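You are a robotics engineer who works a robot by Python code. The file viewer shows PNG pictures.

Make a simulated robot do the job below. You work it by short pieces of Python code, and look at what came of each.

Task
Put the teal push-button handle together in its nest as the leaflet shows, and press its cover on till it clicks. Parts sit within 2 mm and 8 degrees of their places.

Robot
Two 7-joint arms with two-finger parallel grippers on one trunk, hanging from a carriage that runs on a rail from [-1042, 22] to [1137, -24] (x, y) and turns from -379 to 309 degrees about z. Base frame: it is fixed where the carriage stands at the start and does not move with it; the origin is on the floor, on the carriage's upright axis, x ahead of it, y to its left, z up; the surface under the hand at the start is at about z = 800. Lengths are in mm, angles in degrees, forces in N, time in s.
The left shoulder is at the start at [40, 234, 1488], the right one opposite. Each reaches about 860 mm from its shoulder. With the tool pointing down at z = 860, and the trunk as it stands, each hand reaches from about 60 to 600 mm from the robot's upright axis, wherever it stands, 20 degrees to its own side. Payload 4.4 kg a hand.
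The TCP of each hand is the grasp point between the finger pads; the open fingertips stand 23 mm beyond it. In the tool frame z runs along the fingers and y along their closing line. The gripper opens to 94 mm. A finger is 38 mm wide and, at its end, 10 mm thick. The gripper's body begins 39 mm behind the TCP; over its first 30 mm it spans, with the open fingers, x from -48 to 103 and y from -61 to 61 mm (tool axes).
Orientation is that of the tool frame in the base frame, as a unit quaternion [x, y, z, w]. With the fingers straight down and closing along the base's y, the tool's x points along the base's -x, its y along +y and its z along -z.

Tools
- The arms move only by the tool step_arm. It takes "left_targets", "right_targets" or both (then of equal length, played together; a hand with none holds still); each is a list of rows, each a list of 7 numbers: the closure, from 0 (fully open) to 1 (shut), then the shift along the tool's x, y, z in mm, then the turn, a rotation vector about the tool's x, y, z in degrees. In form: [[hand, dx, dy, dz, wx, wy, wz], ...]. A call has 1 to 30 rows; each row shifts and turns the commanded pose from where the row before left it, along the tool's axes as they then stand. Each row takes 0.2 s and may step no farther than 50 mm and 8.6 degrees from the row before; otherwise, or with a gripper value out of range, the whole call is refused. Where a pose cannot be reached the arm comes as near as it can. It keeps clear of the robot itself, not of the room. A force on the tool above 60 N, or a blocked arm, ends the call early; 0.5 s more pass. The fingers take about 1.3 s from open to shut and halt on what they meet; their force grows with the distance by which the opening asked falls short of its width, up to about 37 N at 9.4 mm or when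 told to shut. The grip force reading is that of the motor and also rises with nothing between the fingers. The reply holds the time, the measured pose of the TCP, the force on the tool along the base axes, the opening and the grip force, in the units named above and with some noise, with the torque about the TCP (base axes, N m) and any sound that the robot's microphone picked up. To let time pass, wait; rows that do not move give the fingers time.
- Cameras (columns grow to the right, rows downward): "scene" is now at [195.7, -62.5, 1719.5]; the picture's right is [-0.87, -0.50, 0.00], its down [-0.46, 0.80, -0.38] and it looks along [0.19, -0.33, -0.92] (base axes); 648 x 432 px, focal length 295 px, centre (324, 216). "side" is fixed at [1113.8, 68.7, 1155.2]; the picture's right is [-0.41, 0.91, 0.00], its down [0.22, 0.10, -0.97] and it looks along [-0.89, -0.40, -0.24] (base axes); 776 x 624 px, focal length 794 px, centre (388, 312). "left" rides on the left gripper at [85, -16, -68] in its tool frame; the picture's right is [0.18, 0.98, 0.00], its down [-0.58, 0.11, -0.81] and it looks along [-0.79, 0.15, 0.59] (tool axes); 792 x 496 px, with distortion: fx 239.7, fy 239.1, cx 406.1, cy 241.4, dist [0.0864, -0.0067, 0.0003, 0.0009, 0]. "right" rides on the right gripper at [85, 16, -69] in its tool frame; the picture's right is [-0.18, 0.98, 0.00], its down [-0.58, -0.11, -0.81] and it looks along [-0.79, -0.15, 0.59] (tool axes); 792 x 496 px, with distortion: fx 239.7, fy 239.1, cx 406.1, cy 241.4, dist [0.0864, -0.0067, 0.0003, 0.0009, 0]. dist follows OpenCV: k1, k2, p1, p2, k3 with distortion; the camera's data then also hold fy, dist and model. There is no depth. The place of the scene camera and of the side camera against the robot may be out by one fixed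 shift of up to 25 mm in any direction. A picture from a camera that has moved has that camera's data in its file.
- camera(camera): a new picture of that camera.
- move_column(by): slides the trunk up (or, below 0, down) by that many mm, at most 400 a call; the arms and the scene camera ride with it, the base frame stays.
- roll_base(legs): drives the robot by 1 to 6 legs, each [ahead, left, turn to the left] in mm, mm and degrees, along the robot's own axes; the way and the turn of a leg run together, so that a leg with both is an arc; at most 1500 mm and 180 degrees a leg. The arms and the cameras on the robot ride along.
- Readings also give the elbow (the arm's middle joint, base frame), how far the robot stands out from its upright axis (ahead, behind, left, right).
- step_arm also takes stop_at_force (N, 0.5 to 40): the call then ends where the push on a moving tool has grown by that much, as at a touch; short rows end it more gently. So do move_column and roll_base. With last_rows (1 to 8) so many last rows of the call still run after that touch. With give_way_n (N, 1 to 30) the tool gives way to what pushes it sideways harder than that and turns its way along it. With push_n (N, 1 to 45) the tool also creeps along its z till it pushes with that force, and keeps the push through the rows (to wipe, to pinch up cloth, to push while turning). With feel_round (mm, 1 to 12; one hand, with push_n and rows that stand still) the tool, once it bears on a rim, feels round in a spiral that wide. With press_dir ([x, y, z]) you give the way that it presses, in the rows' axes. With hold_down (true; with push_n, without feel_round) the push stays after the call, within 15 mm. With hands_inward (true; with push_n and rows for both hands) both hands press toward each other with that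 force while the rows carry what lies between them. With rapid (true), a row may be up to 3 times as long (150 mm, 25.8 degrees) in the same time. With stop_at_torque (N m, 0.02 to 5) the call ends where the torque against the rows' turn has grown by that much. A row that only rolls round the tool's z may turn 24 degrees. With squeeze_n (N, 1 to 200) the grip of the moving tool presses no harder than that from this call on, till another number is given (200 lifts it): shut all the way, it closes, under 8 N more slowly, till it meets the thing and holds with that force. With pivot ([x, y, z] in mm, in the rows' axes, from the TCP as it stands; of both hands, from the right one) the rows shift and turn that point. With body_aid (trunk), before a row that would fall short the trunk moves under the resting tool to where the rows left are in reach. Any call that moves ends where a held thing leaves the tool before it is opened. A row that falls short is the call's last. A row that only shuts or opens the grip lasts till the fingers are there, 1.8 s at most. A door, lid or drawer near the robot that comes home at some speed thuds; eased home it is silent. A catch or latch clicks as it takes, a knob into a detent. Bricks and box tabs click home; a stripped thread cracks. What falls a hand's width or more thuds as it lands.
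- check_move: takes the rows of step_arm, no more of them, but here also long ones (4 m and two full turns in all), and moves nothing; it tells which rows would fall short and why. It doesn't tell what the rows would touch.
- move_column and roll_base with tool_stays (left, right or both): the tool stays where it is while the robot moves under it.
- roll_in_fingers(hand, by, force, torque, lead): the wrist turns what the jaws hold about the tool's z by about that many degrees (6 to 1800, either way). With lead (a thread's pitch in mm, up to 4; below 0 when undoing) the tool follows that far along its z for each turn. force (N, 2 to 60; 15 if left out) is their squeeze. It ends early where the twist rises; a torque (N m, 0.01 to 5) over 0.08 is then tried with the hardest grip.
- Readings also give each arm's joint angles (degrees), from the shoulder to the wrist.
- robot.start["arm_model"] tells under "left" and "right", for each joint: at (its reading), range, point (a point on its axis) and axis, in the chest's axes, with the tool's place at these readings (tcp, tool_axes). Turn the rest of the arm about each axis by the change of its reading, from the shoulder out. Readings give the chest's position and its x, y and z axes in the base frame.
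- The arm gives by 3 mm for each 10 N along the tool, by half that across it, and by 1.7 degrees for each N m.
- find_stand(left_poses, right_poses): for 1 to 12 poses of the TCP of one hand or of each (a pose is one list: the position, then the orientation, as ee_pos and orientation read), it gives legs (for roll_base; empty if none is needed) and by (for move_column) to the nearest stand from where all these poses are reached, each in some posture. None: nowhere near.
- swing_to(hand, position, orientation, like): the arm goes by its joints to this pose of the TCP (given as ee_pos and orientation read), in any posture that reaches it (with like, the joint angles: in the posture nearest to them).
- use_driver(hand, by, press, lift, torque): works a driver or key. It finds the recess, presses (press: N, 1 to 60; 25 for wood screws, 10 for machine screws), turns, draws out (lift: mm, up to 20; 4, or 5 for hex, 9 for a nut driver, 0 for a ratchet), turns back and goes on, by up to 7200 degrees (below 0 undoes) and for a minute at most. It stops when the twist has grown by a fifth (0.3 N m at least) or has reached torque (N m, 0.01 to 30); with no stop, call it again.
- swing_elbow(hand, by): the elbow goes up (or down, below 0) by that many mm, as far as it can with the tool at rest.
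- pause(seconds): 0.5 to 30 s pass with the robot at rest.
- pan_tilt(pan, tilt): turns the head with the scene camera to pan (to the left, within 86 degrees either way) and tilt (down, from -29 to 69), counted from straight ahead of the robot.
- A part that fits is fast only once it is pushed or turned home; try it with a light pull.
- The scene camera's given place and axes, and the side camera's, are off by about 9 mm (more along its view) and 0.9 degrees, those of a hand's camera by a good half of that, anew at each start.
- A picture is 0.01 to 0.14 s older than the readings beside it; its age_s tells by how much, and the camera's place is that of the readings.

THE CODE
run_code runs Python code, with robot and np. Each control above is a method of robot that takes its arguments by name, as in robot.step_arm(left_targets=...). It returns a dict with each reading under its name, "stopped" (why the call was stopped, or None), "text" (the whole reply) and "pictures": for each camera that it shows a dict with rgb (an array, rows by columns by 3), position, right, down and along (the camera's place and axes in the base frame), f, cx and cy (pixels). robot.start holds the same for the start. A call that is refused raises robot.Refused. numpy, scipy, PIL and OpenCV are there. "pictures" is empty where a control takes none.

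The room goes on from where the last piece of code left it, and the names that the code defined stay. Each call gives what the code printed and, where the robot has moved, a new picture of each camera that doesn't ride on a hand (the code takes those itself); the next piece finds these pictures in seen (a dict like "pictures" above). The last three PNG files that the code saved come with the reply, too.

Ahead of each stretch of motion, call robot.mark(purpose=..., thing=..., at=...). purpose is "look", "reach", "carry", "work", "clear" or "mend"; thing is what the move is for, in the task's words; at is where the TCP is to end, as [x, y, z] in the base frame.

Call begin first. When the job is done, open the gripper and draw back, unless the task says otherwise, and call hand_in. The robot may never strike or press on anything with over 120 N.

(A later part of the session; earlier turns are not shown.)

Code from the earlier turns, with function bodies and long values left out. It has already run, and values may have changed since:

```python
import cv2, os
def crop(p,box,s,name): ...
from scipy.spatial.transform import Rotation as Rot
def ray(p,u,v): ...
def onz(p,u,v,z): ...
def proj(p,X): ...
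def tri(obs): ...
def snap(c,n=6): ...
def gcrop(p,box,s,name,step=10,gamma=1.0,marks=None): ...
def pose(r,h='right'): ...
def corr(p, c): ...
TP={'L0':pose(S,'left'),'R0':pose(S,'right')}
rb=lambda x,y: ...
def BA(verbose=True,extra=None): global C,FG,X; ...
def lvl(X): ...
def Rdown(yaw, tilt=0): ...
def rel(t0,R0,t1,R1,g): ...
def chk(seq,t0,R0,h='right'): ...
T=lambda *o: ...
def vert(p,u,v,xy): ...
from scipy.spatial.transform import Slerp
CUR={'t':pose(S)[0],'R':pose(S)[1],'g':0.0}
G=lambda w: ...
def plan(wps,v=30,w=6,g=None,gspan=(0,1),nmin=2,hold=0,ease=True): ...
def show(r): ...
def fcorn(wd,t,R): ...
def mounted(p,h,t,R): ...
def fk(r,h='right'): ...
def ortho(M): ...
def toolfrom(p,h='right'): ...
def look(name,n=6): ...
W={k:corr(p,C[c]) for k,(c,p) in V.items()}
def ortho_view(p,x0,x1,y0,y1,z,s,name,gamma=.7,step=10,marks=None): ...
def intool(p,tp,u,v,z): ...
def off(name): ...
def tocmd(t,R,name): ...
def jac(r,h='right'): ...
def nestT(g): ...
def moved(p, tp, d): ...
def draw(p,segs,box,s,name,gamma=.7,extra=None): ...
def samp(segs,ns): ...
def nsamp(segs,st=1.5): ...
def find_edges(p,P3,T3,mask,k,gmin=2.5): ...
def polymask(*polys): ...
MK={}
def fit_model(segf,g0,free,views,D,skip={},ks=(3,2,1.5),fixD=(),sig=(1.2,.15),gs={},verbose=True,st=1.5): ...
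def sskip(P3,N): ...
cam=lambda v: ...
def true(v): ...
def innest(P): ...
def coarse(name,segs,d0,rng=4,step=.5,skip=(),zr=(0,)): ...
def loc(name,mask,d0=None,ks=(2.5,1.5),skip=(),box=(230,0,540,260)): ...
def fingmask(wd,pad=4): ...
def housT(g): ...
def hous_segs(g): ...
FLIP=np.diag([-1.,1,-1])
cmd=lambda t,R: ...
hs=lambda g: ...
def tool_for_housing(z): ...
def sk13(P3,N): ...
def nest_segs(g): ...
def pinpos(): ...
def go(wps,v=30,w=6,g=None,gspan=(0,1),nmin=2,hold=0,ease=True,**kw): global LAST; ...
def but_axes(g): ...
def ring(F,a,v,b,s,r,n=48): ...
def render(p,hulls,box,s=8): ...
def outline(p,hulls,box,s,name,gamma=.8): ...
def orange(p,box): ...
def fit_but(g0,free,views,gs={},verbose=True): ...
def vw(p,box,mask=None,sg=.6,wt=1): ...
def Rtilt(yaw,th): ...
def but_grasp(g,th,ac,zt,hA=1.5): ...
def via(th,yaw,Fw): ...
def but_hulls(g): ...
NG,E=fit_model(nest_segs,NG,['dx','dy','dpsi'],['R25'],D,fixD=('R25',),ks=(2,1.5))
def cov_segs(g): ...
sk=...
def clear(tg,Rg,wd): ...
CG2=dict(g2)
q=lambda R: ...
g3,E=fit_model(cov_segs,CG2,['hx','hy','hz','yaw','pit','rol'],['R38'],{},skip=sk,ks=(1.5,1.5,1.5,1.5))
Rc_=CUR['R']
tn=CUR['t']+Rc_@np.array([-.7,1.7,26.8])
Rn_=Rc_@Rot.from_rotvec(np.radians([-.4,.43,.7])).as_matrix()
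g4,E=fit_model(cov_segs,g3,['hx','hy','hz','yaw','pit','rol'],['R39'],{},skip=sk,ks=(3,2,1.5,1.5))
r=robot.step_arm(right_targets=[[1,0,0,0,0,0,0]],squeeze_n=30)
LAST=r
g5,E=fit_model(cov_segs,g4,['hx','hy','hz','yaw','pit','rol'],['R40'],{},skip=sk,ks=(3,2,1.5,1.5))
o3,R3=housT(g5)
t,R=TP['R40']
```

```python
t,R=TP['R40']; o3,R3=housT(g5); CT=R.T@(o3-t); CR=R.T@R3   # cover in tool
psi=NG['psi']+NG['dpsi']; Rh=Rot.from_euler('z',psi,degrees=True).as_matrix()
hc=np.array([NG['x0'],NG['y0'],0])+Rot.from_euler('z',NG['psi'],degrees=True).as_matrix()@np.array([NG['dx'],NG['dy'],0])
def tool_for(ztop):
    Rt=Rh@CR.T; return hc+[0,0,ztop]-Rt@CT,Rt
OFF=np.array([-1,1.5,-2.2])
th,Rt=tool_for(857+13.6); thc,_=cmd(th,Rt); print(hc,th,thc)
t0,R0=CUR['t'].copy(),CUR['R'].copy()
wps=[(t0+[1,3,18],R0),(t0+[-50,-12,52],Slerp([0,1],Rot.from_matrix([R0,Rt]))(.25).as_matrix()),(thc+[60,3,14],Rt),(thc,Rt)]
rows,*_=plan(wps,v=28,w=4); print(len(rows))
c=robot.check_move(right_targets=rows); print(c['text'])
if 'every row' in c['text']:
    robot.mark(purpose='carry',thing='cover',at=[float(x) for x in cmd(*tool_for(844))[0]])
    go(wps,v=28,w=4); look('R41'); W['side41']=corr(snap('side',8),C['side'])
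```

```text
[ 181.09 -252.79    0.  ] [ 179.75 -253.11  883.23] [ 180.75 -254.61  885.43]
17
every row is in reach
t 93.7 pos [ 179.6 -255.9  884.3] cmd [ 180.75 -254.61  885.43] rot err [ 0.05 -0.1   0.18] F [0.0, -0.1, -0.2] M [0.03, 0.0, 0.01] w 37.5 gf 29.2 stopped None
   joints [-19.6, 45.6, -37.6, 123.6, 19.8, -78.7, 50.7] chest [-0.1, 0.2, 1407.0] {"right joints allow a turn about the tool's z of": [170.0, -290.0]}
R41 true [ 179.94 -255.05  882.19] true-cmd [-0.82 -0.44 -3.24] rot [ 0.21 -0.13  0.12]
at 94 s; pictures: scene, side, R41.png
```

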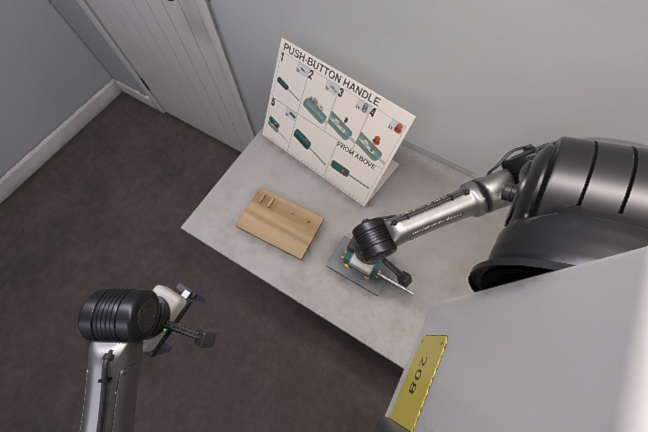

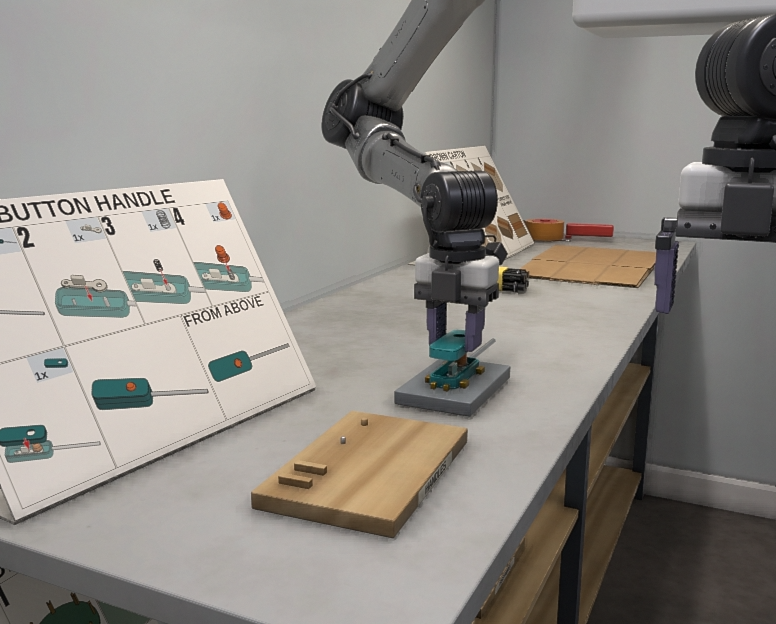

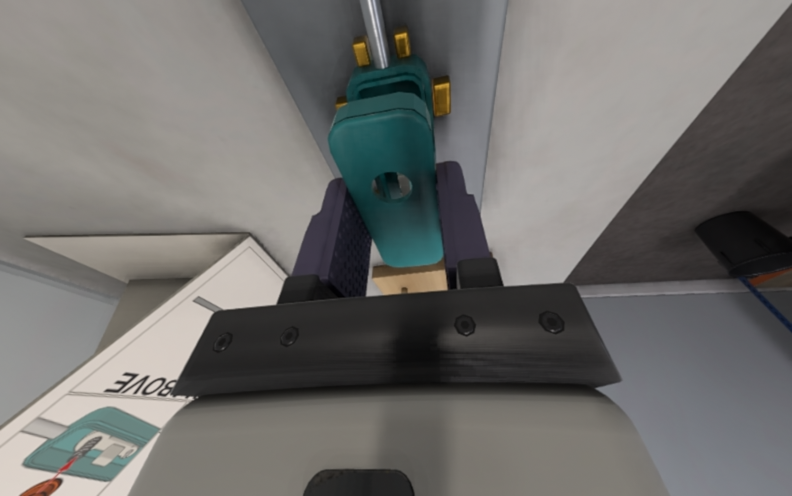

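```python
def covmask(name,pad=2):
    t,R=TP[name]; P=np.array([t+R@(CT+CR@np.array([x,y,z])) for x,y in [(48.1,9),(48.1,-9),(-48.1,9),(-48.1,-9),(38,19.1),(38,-19.1),(-38,19.1),(-38,-19.1),(45.5,16.5),(45.5,-16.5),(-45.5,16.5),(-45.5,-16.5)] for z in(0,-13.6)])
    m=np.zeros((496,792),np.uint8); cv2.fillConvexPoly(m,cv2.convexHull(proj(W[name],P).astype(np.int32)),1)
    return cv2.dilate(m,np.ones((2*pad+1,2*pad+1),np.uint8))
m=np.maximum(fingmask(37.5),covmask('R41'))
t41,R41=loc('R41',m,box=(230,0,540,260))
gcrop(W['side41'],(410,310,510,410),10,'a.png',gamma=.7)
gcrop(W['R41'],(320,20,470,130),8,'b.png',gamma=.6)
print(np.abs(W['R41']['rgb'].astype(float)-W['R40']['rgb'])[110:260,350:430].mean())
```

```text
{}
R41 161 med 0.1 [-1.05  0.49 -0.04  0.07  0.16  0.01] [ 178.88 -254.57  882.15]
  true-cmd [-1.87  0.04 -3.28] true-read [-0.72  1.33 -2.15] rot vs nest [0.12 0.36 0.85]
13.651583333333333
at 94 s; pictures: fit.png, a.png, b.png
```

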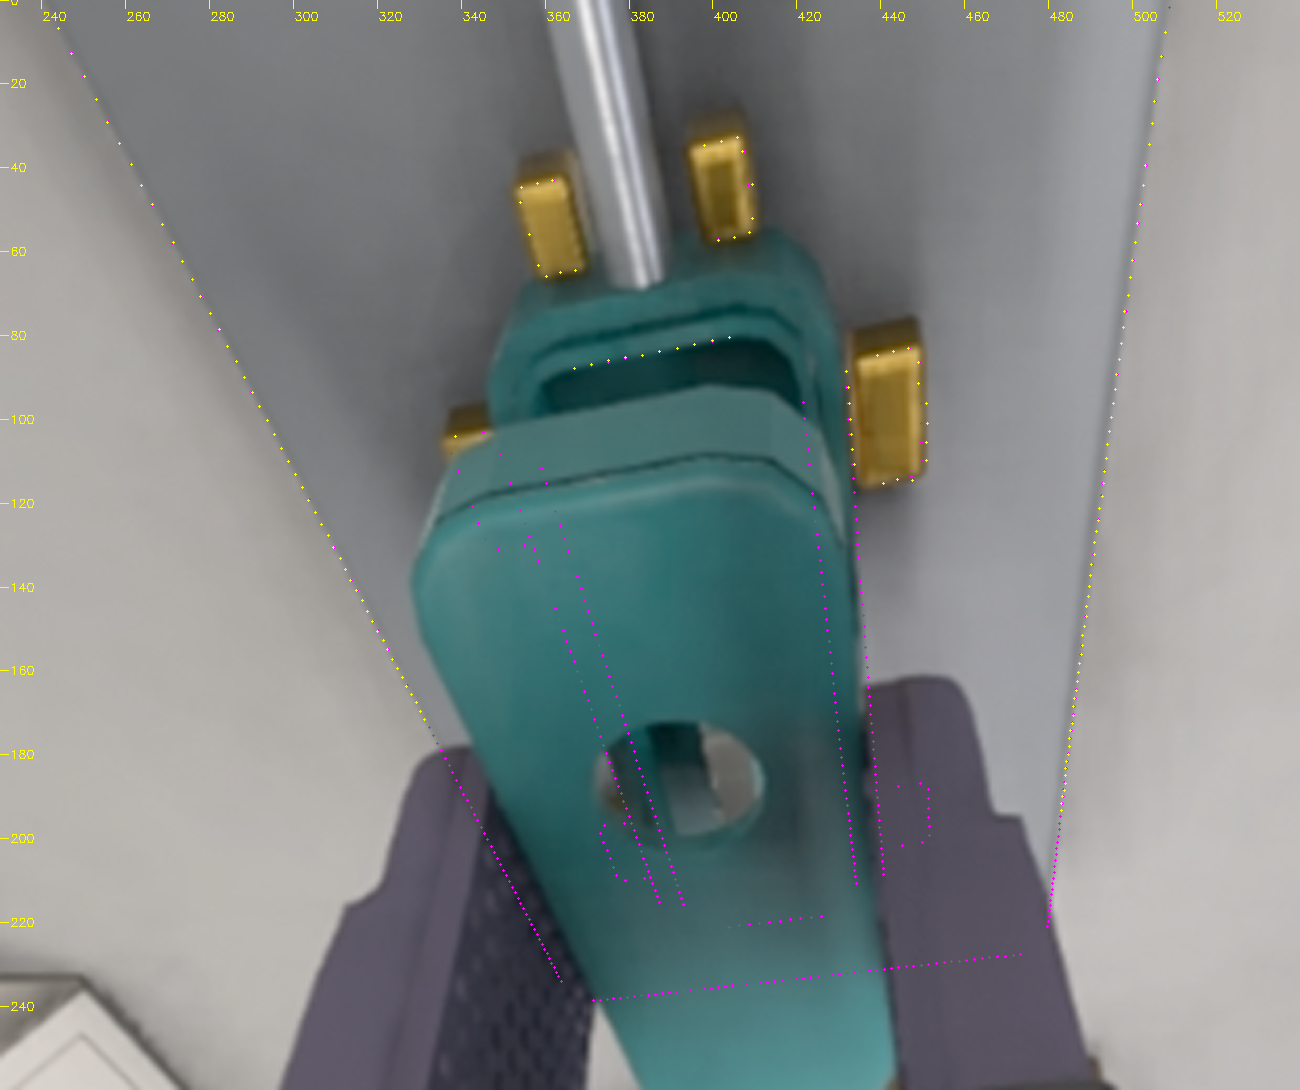

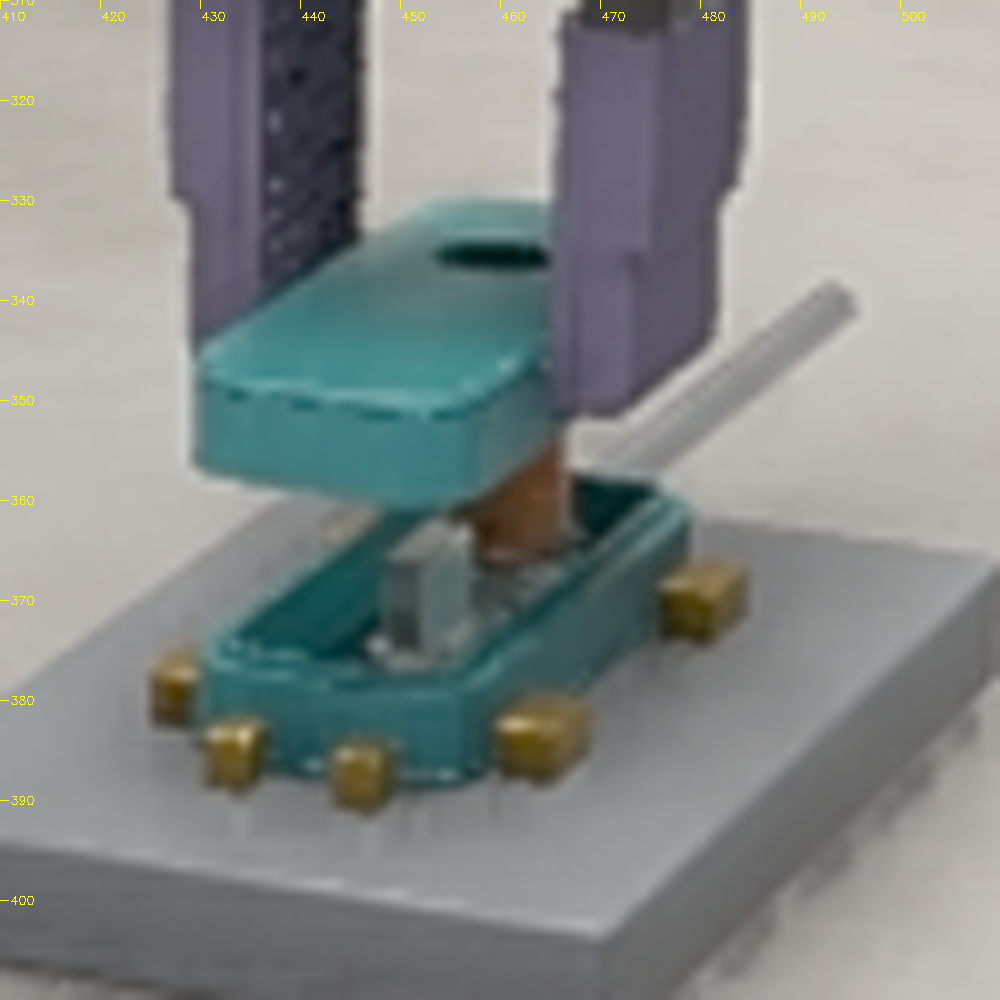

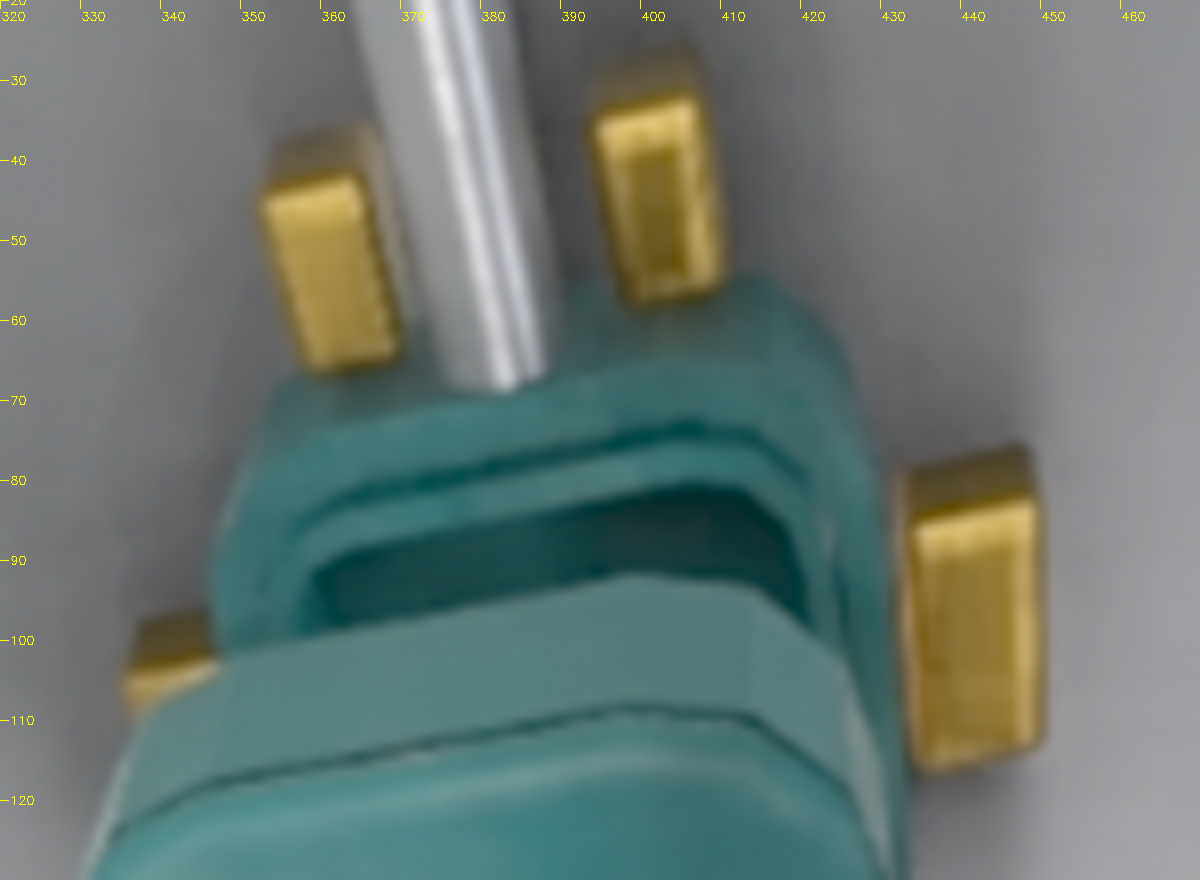

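```python
def setpose(g,o,R):
    g=dict(g); e=Rot.from_matrix(R).as_euler('ZYX',degrees=True); g.update(hx=o[0],hy=o[1],hz=o[2],yaw=e[0],pit=e[1],rol=e[2]); return g
# shape from the two free views + held views
gs_=dict(g3)
for v in ['R38','R39']:
    gg,E=fit_model(cov_segs,g3,['hx','hy','hz','yaw','pit','rol','H','rh','xh'],[v],{},skip=sk,ks=(2,1.5,1.5),gs={'H':.5})
gg,E=fit_model(cov_segs,g3,['hx','hy','hz','yaw','pit','rol','H','rh','xh','W','L'],['R38','R39','R1','R2','L0','side37'],{},skip=sk,ks=(2,1.5,1.5))
t,R=true('R41'); g6=setpose(g5,t+R@CT,R@CR)
W['R41c']=cam('R41'); MK['R41c']=fingmask(37.5,pad=1); sk['R41c']=sk['R38']
for free in (['hx','hy','hz','yaw','pit','rol'],['hx','hy','hz','yaw','pit','rol','W']):
    g7,E=fit_model(cov_segs,g6,free,['R41c'],{},skip=sk,ks=(1.5,1.5,1.5))
    o3,R3=housT(g7); print('cover in tool',R.T@(o3-t),np.degrees(Rot.from_matrix(R.T@R3@FLIP).as_rotvec()))
draw(W['R41c'],cov_segs(g7),(310,70,470,280),6,'b.png',extra=E['R41c'][1][E['R41c'][0]])
HG=dict(hx=hc[0],hy=hc[1],hz=832.75,yaw=psi,pit=0,rol=0,li=43.45,H=15.9)
draw(W['side41'],cov_segs(g7)+hous_segs(HG),(415,320,495,400),14,'a.png')
```

```text
{'hx': 536.6, 'hy': -179.68, 'hz': 829.02, 'yaw': 20.71, 'pit': 16.44, 'rol': -16.87, 'H': 13.57, 'rh': 8.5, 'xh': -18.12}
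R38 174 med 0.1 None 
{'hx': 536.08, 'hy': -179.78, 'hz': 829.37, 'yaw': 20.37, 'pit': 16.92, 'rol': -16.22, 'H': 13.48, 'rh': 8.48, 'xh': -18.48}
R39 151 med 0.21 None 
{'hx': 536.75, 'hy': -180.15, 'hz': 828.24, 'yaw': 20.98, 'pit': 16.17, 'rol': -19.09, 'H': 14.16, 'rh': 8.41, 'xh': -18.01, 'W': 19.15, 'L': 47.95}
R38 178 med 0.44 None 
R39 149 med 0.45 None 
R1 191 med 0.24 None 
R2 119 med 0.21 None 
L0 176 med 0.53 None 
side37 203 med 0.44 None 
{'hx': 180.09, 'hy': -253.9, 'hz': 869.84, 'yaw': -1.35, 'pit': -0.22, 'rol': 0.23}
R41c 114 med 0.14 None 
cover in tool [-1.28  0.66 12.3 ] [-0.12 -0.59  0.61]
{'hx': 180.05, 'hy': -253.98, 'hz': 869.91, 'yaw': -1.38, 'pit': -0.18, 'rol': -0.81, 'W': 18.8}
R41c 110 med 0.16 None 
cover in tool [-1.24  0.58 12.23] [ 0.92 -0.54  0.65]
at 94 s; pictures: b.png, a.png
```

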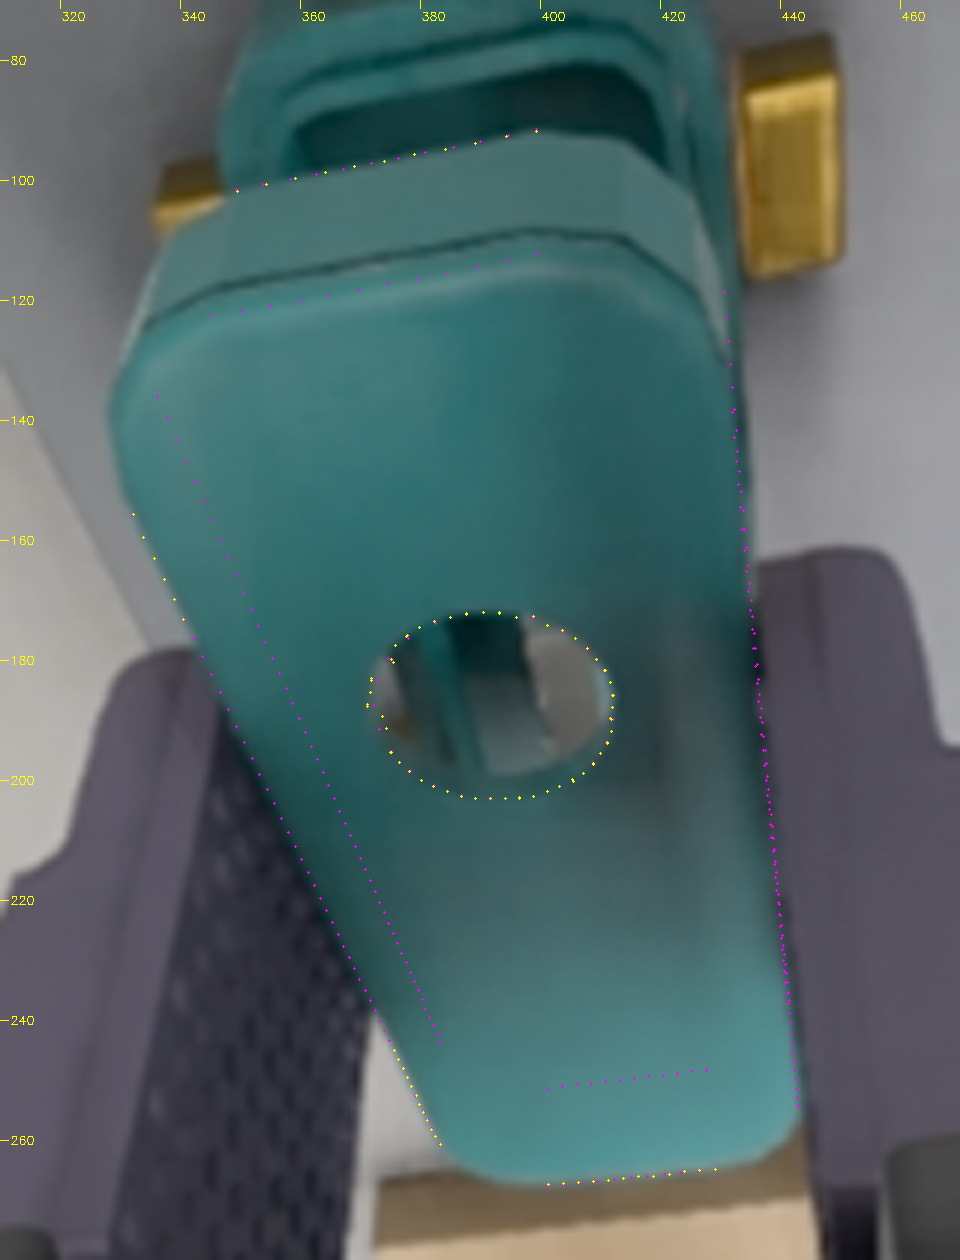

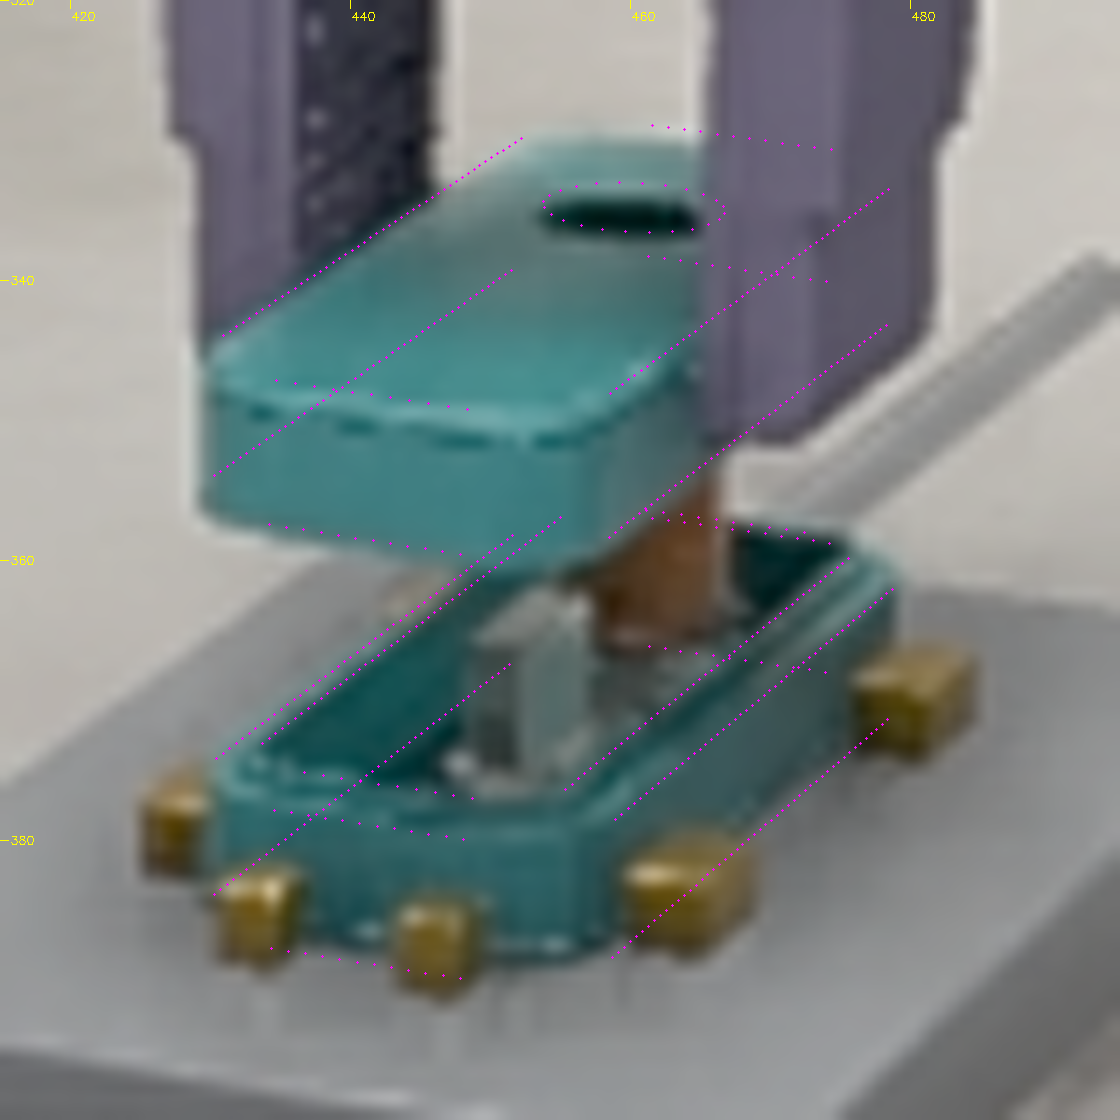

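```python
CT=np.array([-1.33,.5,12.45]); CR=Rot.from_rotvec(np.radians([-.1,-.45,.6])).as_matrix()@FLIP
def covtrue(name):
    t,R=true(name); o=t+R@CT; Rc=R@CR
    e=Rot.from_matrix(Rc).as_euler('ZYX',degrees=True); print('cover',o,'off',Rh.T@(o-hc),'yaw err',round(e[0]-psi,2),'pit,rol',e[1:]); return o,Rc
def step_to(name,ztop,rot=True):
    t,R=true(name); tt,Rt=tool_for(ztop)
    if not rot: Rt=R; tt=hc+[0,0,ztop]-R@CT
    return CUR['t']+(tt-t),Rt@R.T@CUR['R']
covtrue('R41')
tn,Rn_=step_to('R41',853)
print(tn)
go([(np.r_[tn[:2],CUR['t'][2]-6],Rn_),(tn,Rn_)],v=5,nmin=4,stop_at_force=3)
look('R42')
m=np.maximum(fingmask(37.5),covmask('R42'))
loc('R42',m,box=(230,0,540,260)); covtrue('R42')
W['side42']=corr(snap('side',8),C['side']); gcrop(W['side42'],(410,310,510,410),10,'a.png',gamma=.7)
```

```text
cover [ 180.14 -254.06  869.69] off [ -0.92  -1.3  869.69] yaw err 0.16 pit,rol [-0.08  0.21]
[ 181.73 -253.29  868.74]
t 95.1 pos [ 181.3 -254.   867.8] cmd [ 181.73 -253.29  868.74] rot err [ 0.37 -0.08  0.34] F [-0.1, -0.5, -0.6] M [0.01, -0.03, -0.01] w 37.5 gf 28.4 stopped None
   joints [-19.1, 44.3, -38.2, 120.6, 19.2, -77.0, 49.8] chest [-0.0, 0.2, 1407.0] {"right joints allow a turn about the tool's z of": [170.0, -290.0]}
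R42 true [ 182.22 -253.25  868.04] true-cmd [ 0.49  0.04 -0.7 ] rot [ 0.34 -0.04  0.27]
{}
R42 141 med 0.07 [-1.97  0.36 -1.28 -0.03  0.09  0.02] [ 180.25 -252.89  866.76]
  true-cmd [-1.48  0.39 -1.98] true-read [-1.05  1.11 -1.04] rot vs nest [-0.06  0.47  0.85]
cover [ 181.48 -252.42  854.3 ] off [  0.38   0.37 854.3 ] yaw err 0.16 pit,rol [0.02 0.03]
at 95 s; pictures: scene, side, R42.png, fit.png, a.png
```

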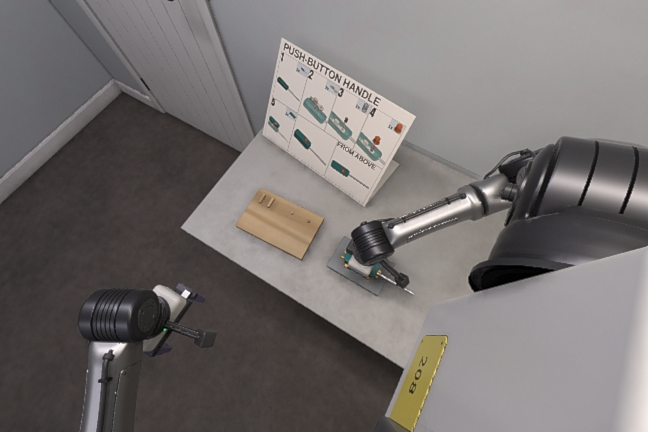

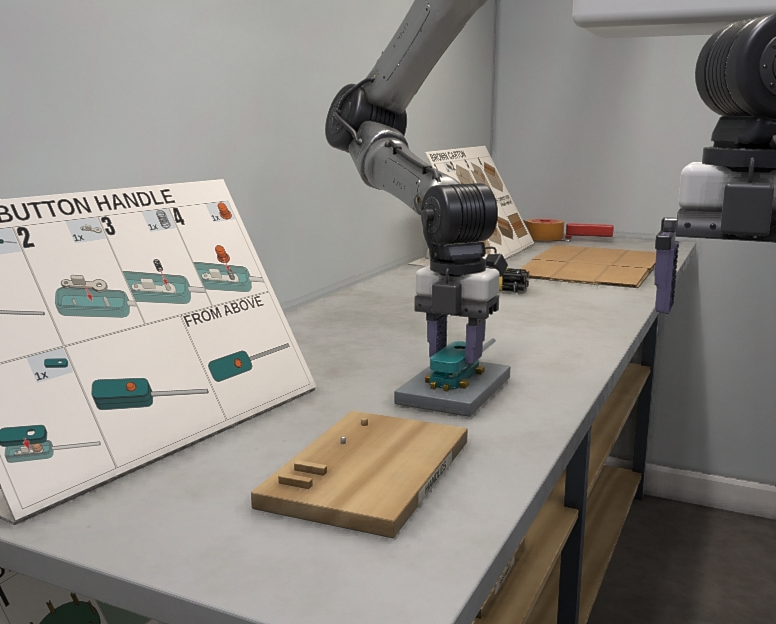

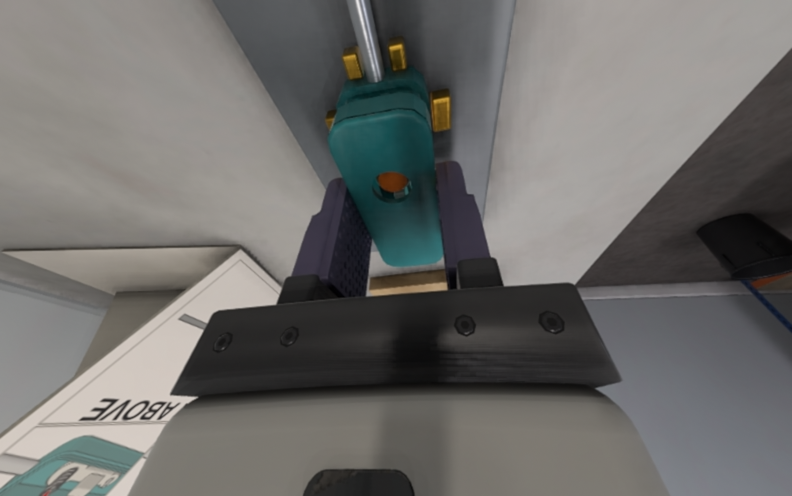

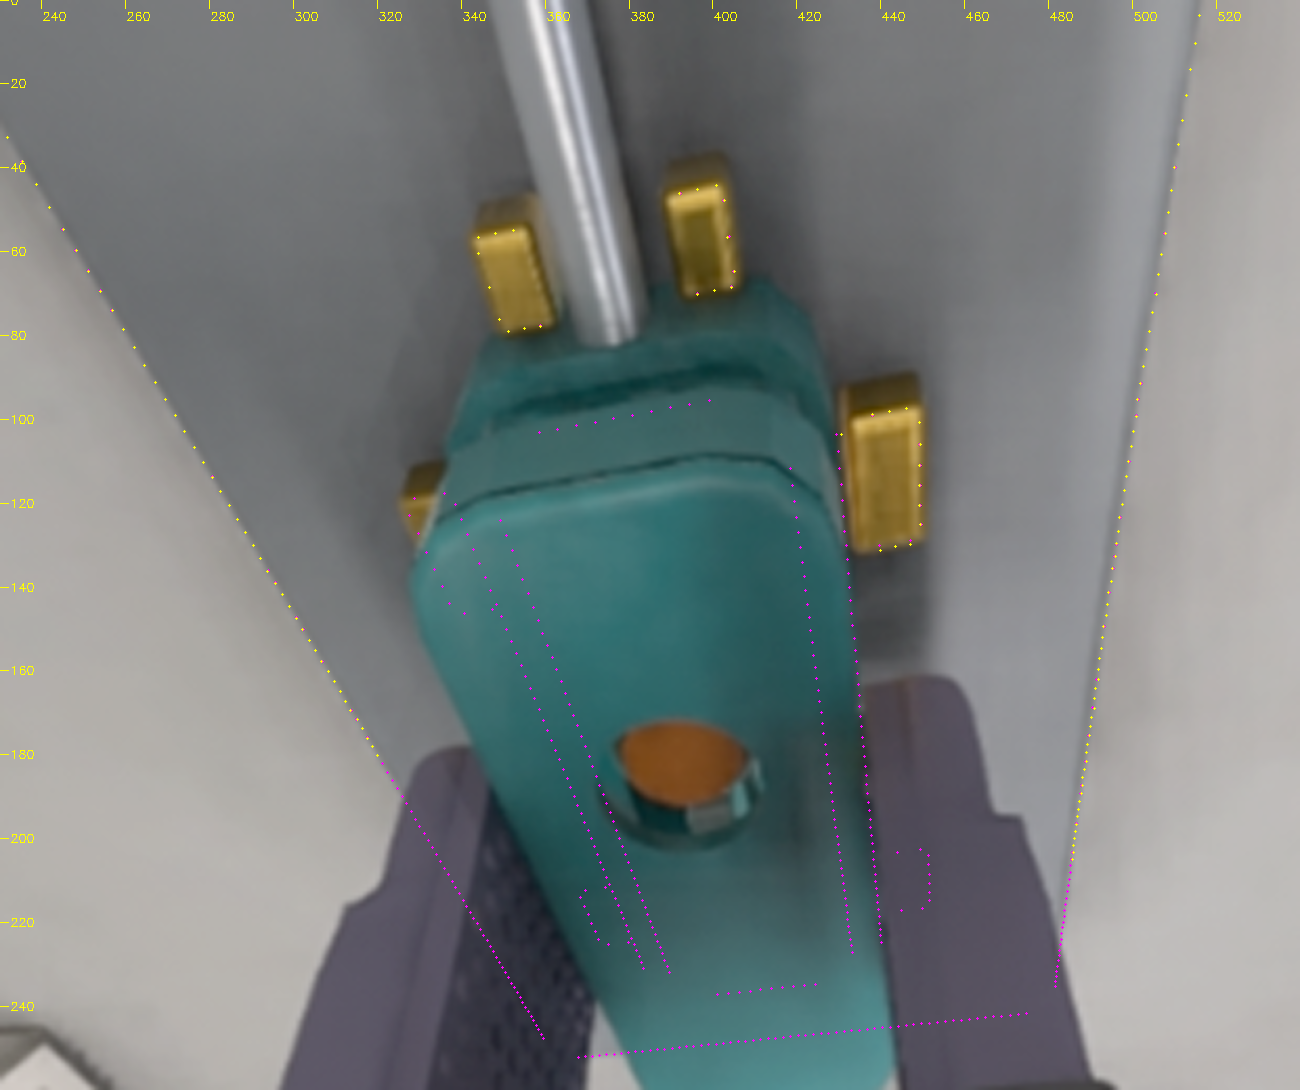

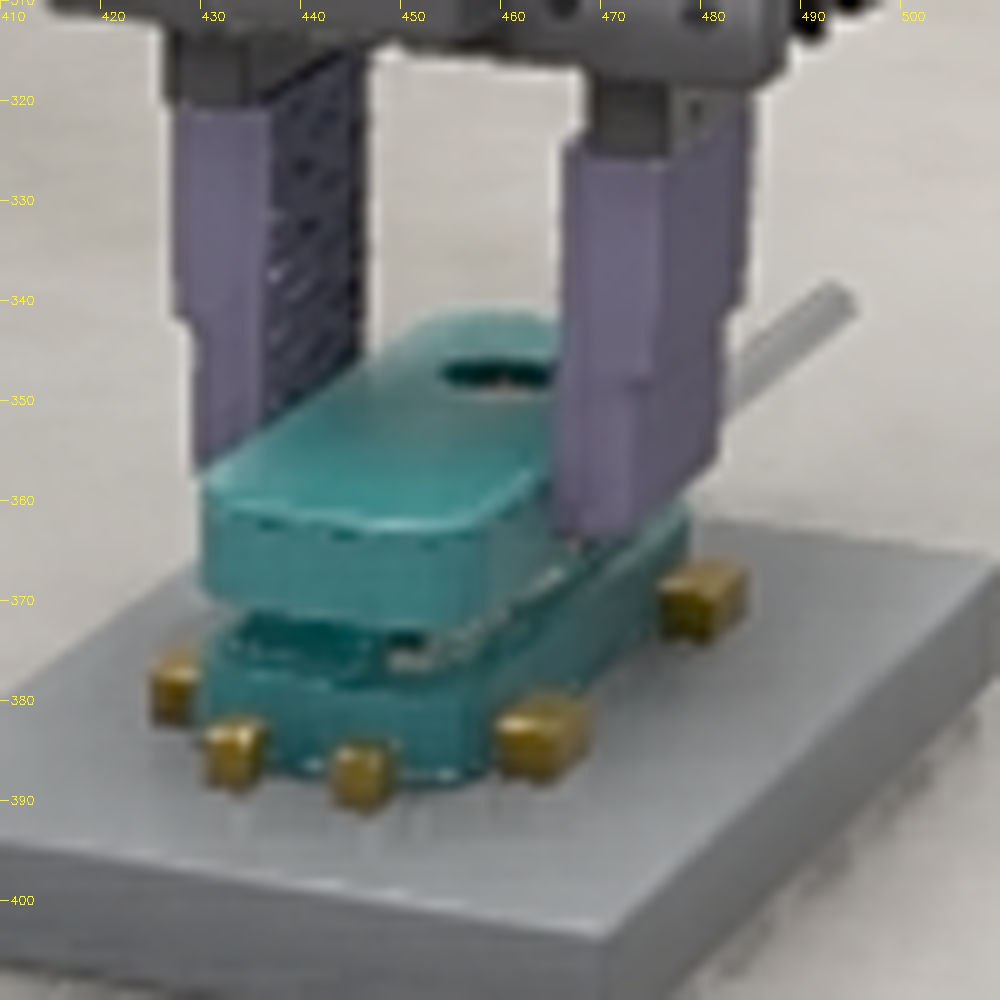

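```python
p=cam('R42'); th_=np.linspace(0,2*np.pi,48)
M=[proj(p,np.c_[162.4+r_*np.cos(th_),-252+r_*np.sin(th_),np.full(48,z_)]) for r_,z_ in[(6.1,849.4),(7.5,847.2)]]
t,R=true('R42'); o=t+R@CT; Rc=R@CR
M.append(proj(p,o+np.c_[-18.25+8.45*np.cos(th_),8.45*np.sin(th_),np.zeros(48)]@Rc.T))
gcrop(p,(360,155,425,215),14,'a.png',gamma=.7,marks=np.vstack(M))
```

```text
at 95 s; pictures: a.png
```

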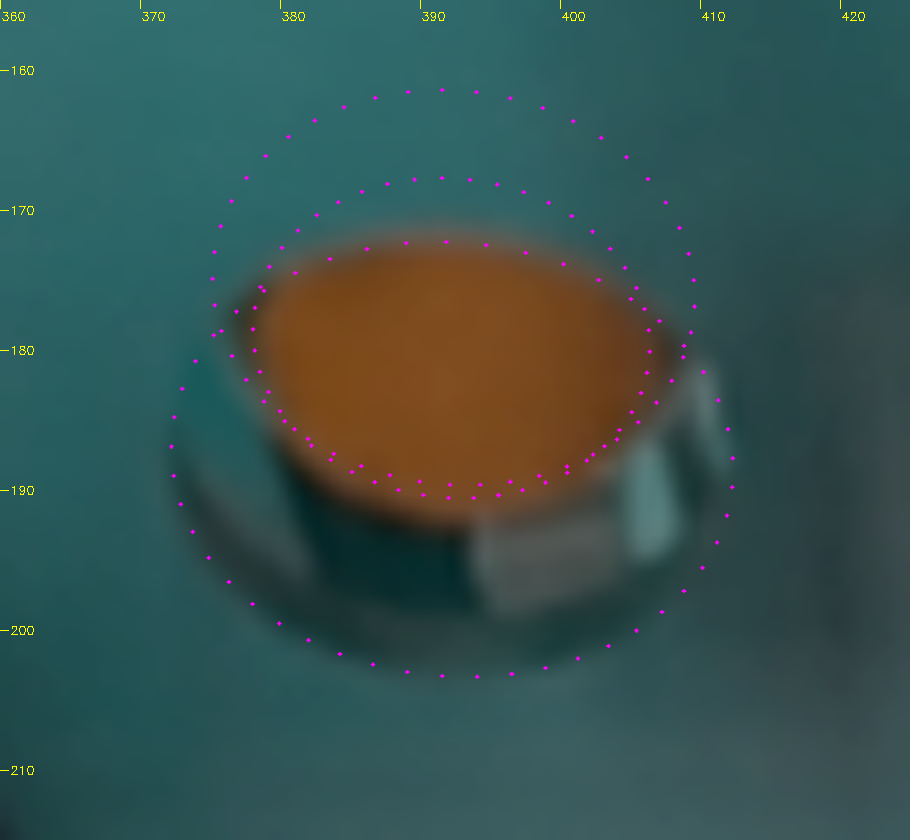

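```python
tn,Rn_=step_to('R42',842.5,rot=False); print(tn)
z0=CUR['t'][2]; rz0=LAST['right_ee_pos'][2]
r=go([(np.r_[tn[:2],z0-3],Rn_),(tn,Rn_)],v=1.6,ease=False,stop_at_force=4)
print(r['text'])
look('R43')
m=np.maximum(fingmask(37.5),covmask('R43'))
loc('R43',m,box=(280,20,500,240),skip=('lip','lipend','out')); covtrue('R43')
W['side43']=corr(snap('side',8),C['side']); gcrop(W['side43'],(410,310,510,410),10,'a.png',gamma=.7)
```

```text
[ 181.34 -253.65  856.94]
t 97.2 pos [ 179.7 -255.4  861.1] cmd [ 181.34 -253.65  856.94] rot err [-0.09 -0.07  0.34] F [-0.3, 0.0, 1.2] M [0.02, 0.02, 0.02] w 37.5 gf 28.6 stopped stopped in row 8 (right hand): the force on the tool changed by as much as was asked; the commanded pose now lies on the row's line, as far along as the tool got
   joints [-19.1, 43.6, -38.6, 119.2, 18.2, -76.3, 49.7] chest [-0.0, 0.2, 1407.0] {"right joints allow a turn about the tool's z of": [160.0, -290.0], 'heard': 'snap', 'stopped in row 8 (right hand)': "the force on the tool changed by as much as was asked; the commanded pose now lies on the row's line, as far along as the tool got"}
STOPPED after 8 planned rows
clock: 97.2
left_ee_pos: [442.5, 66.3, 1019.4]
left_orientation: [0.0, 1.0, 0.0, 0.0]
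left_wrist_force: [-0.1, -1.0, -0.1]
left_moment: [0.03, 0.0, 0.02]
left_grip_width: 93.9
left_grip_force: 0.1
left_joint angles: [37.5, 20.5, -59.2, 101.7, 43.0, -102.8, 61.8]
left_elbow: [273.2, 338.2, 1133.3]
right_ee_pos: [179.7, -255.4, 861.1]
right_orientation: [0.006, 1.0, -0.004, -0.003]
right_wrist_force: [-0.3, 0.0, 1.2]
right_moment: [0.02, 0.02, 0.02]
right_grip_width: 37.5
right_grip_force: 28.6
right_joint angles: [-19.1, 43.6, -38.6, 119.2, 18.2, -76.3, 49.7]
right_elbow: [-29.2, -478.2, 1130.7]
right joints allow a turn about the tool's z of: [160.0, -290.0]
trunk travel left (down, up): [-545.0, 225.0]
robot x, y, heading: [-2.2, 0.6, 0.1]
stands out: [496.0, 103.0, 415.0, 561.0]
chest position: [-0.0, 0.2, 1407.0]
chest axes: [[1.0, 0.0, 0.0], [0.0, 1.0, 0.0], [0.0, 0.0, 1.0]]
head pan, tilt: [-60.3, 67.5]
heard: snap
stopped in row 8 (right hand): the force on the tool changed by as much as was asked; the commanded pose now lies on the row's line, as far along as the tool got
R43 true [ 180.7  -254.31  859.26] true-cmd [-0.64 -0.66  2.32] rot [-0.02 -0.11  0.26]
{}
R43 140 med 0.06 [-1.52  1.66 -0.46 -0.06  0.08  0.02] [ 179.18 -252.65  858.8 ]
  true-cmd [-2.16  1.    1.86] true-read [-0.52  2.75 -2.3 ] rot vs nest [-0.44  0.39  0.84]
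cover [ 180.43 -252.27  846.34] off [ -0.67   0.5  846.34] yaw err 0.14 pit,rol [-0.07 -0.35]
at 97 s; pictures: scene, side, R43.png, fit.png, a.png
```

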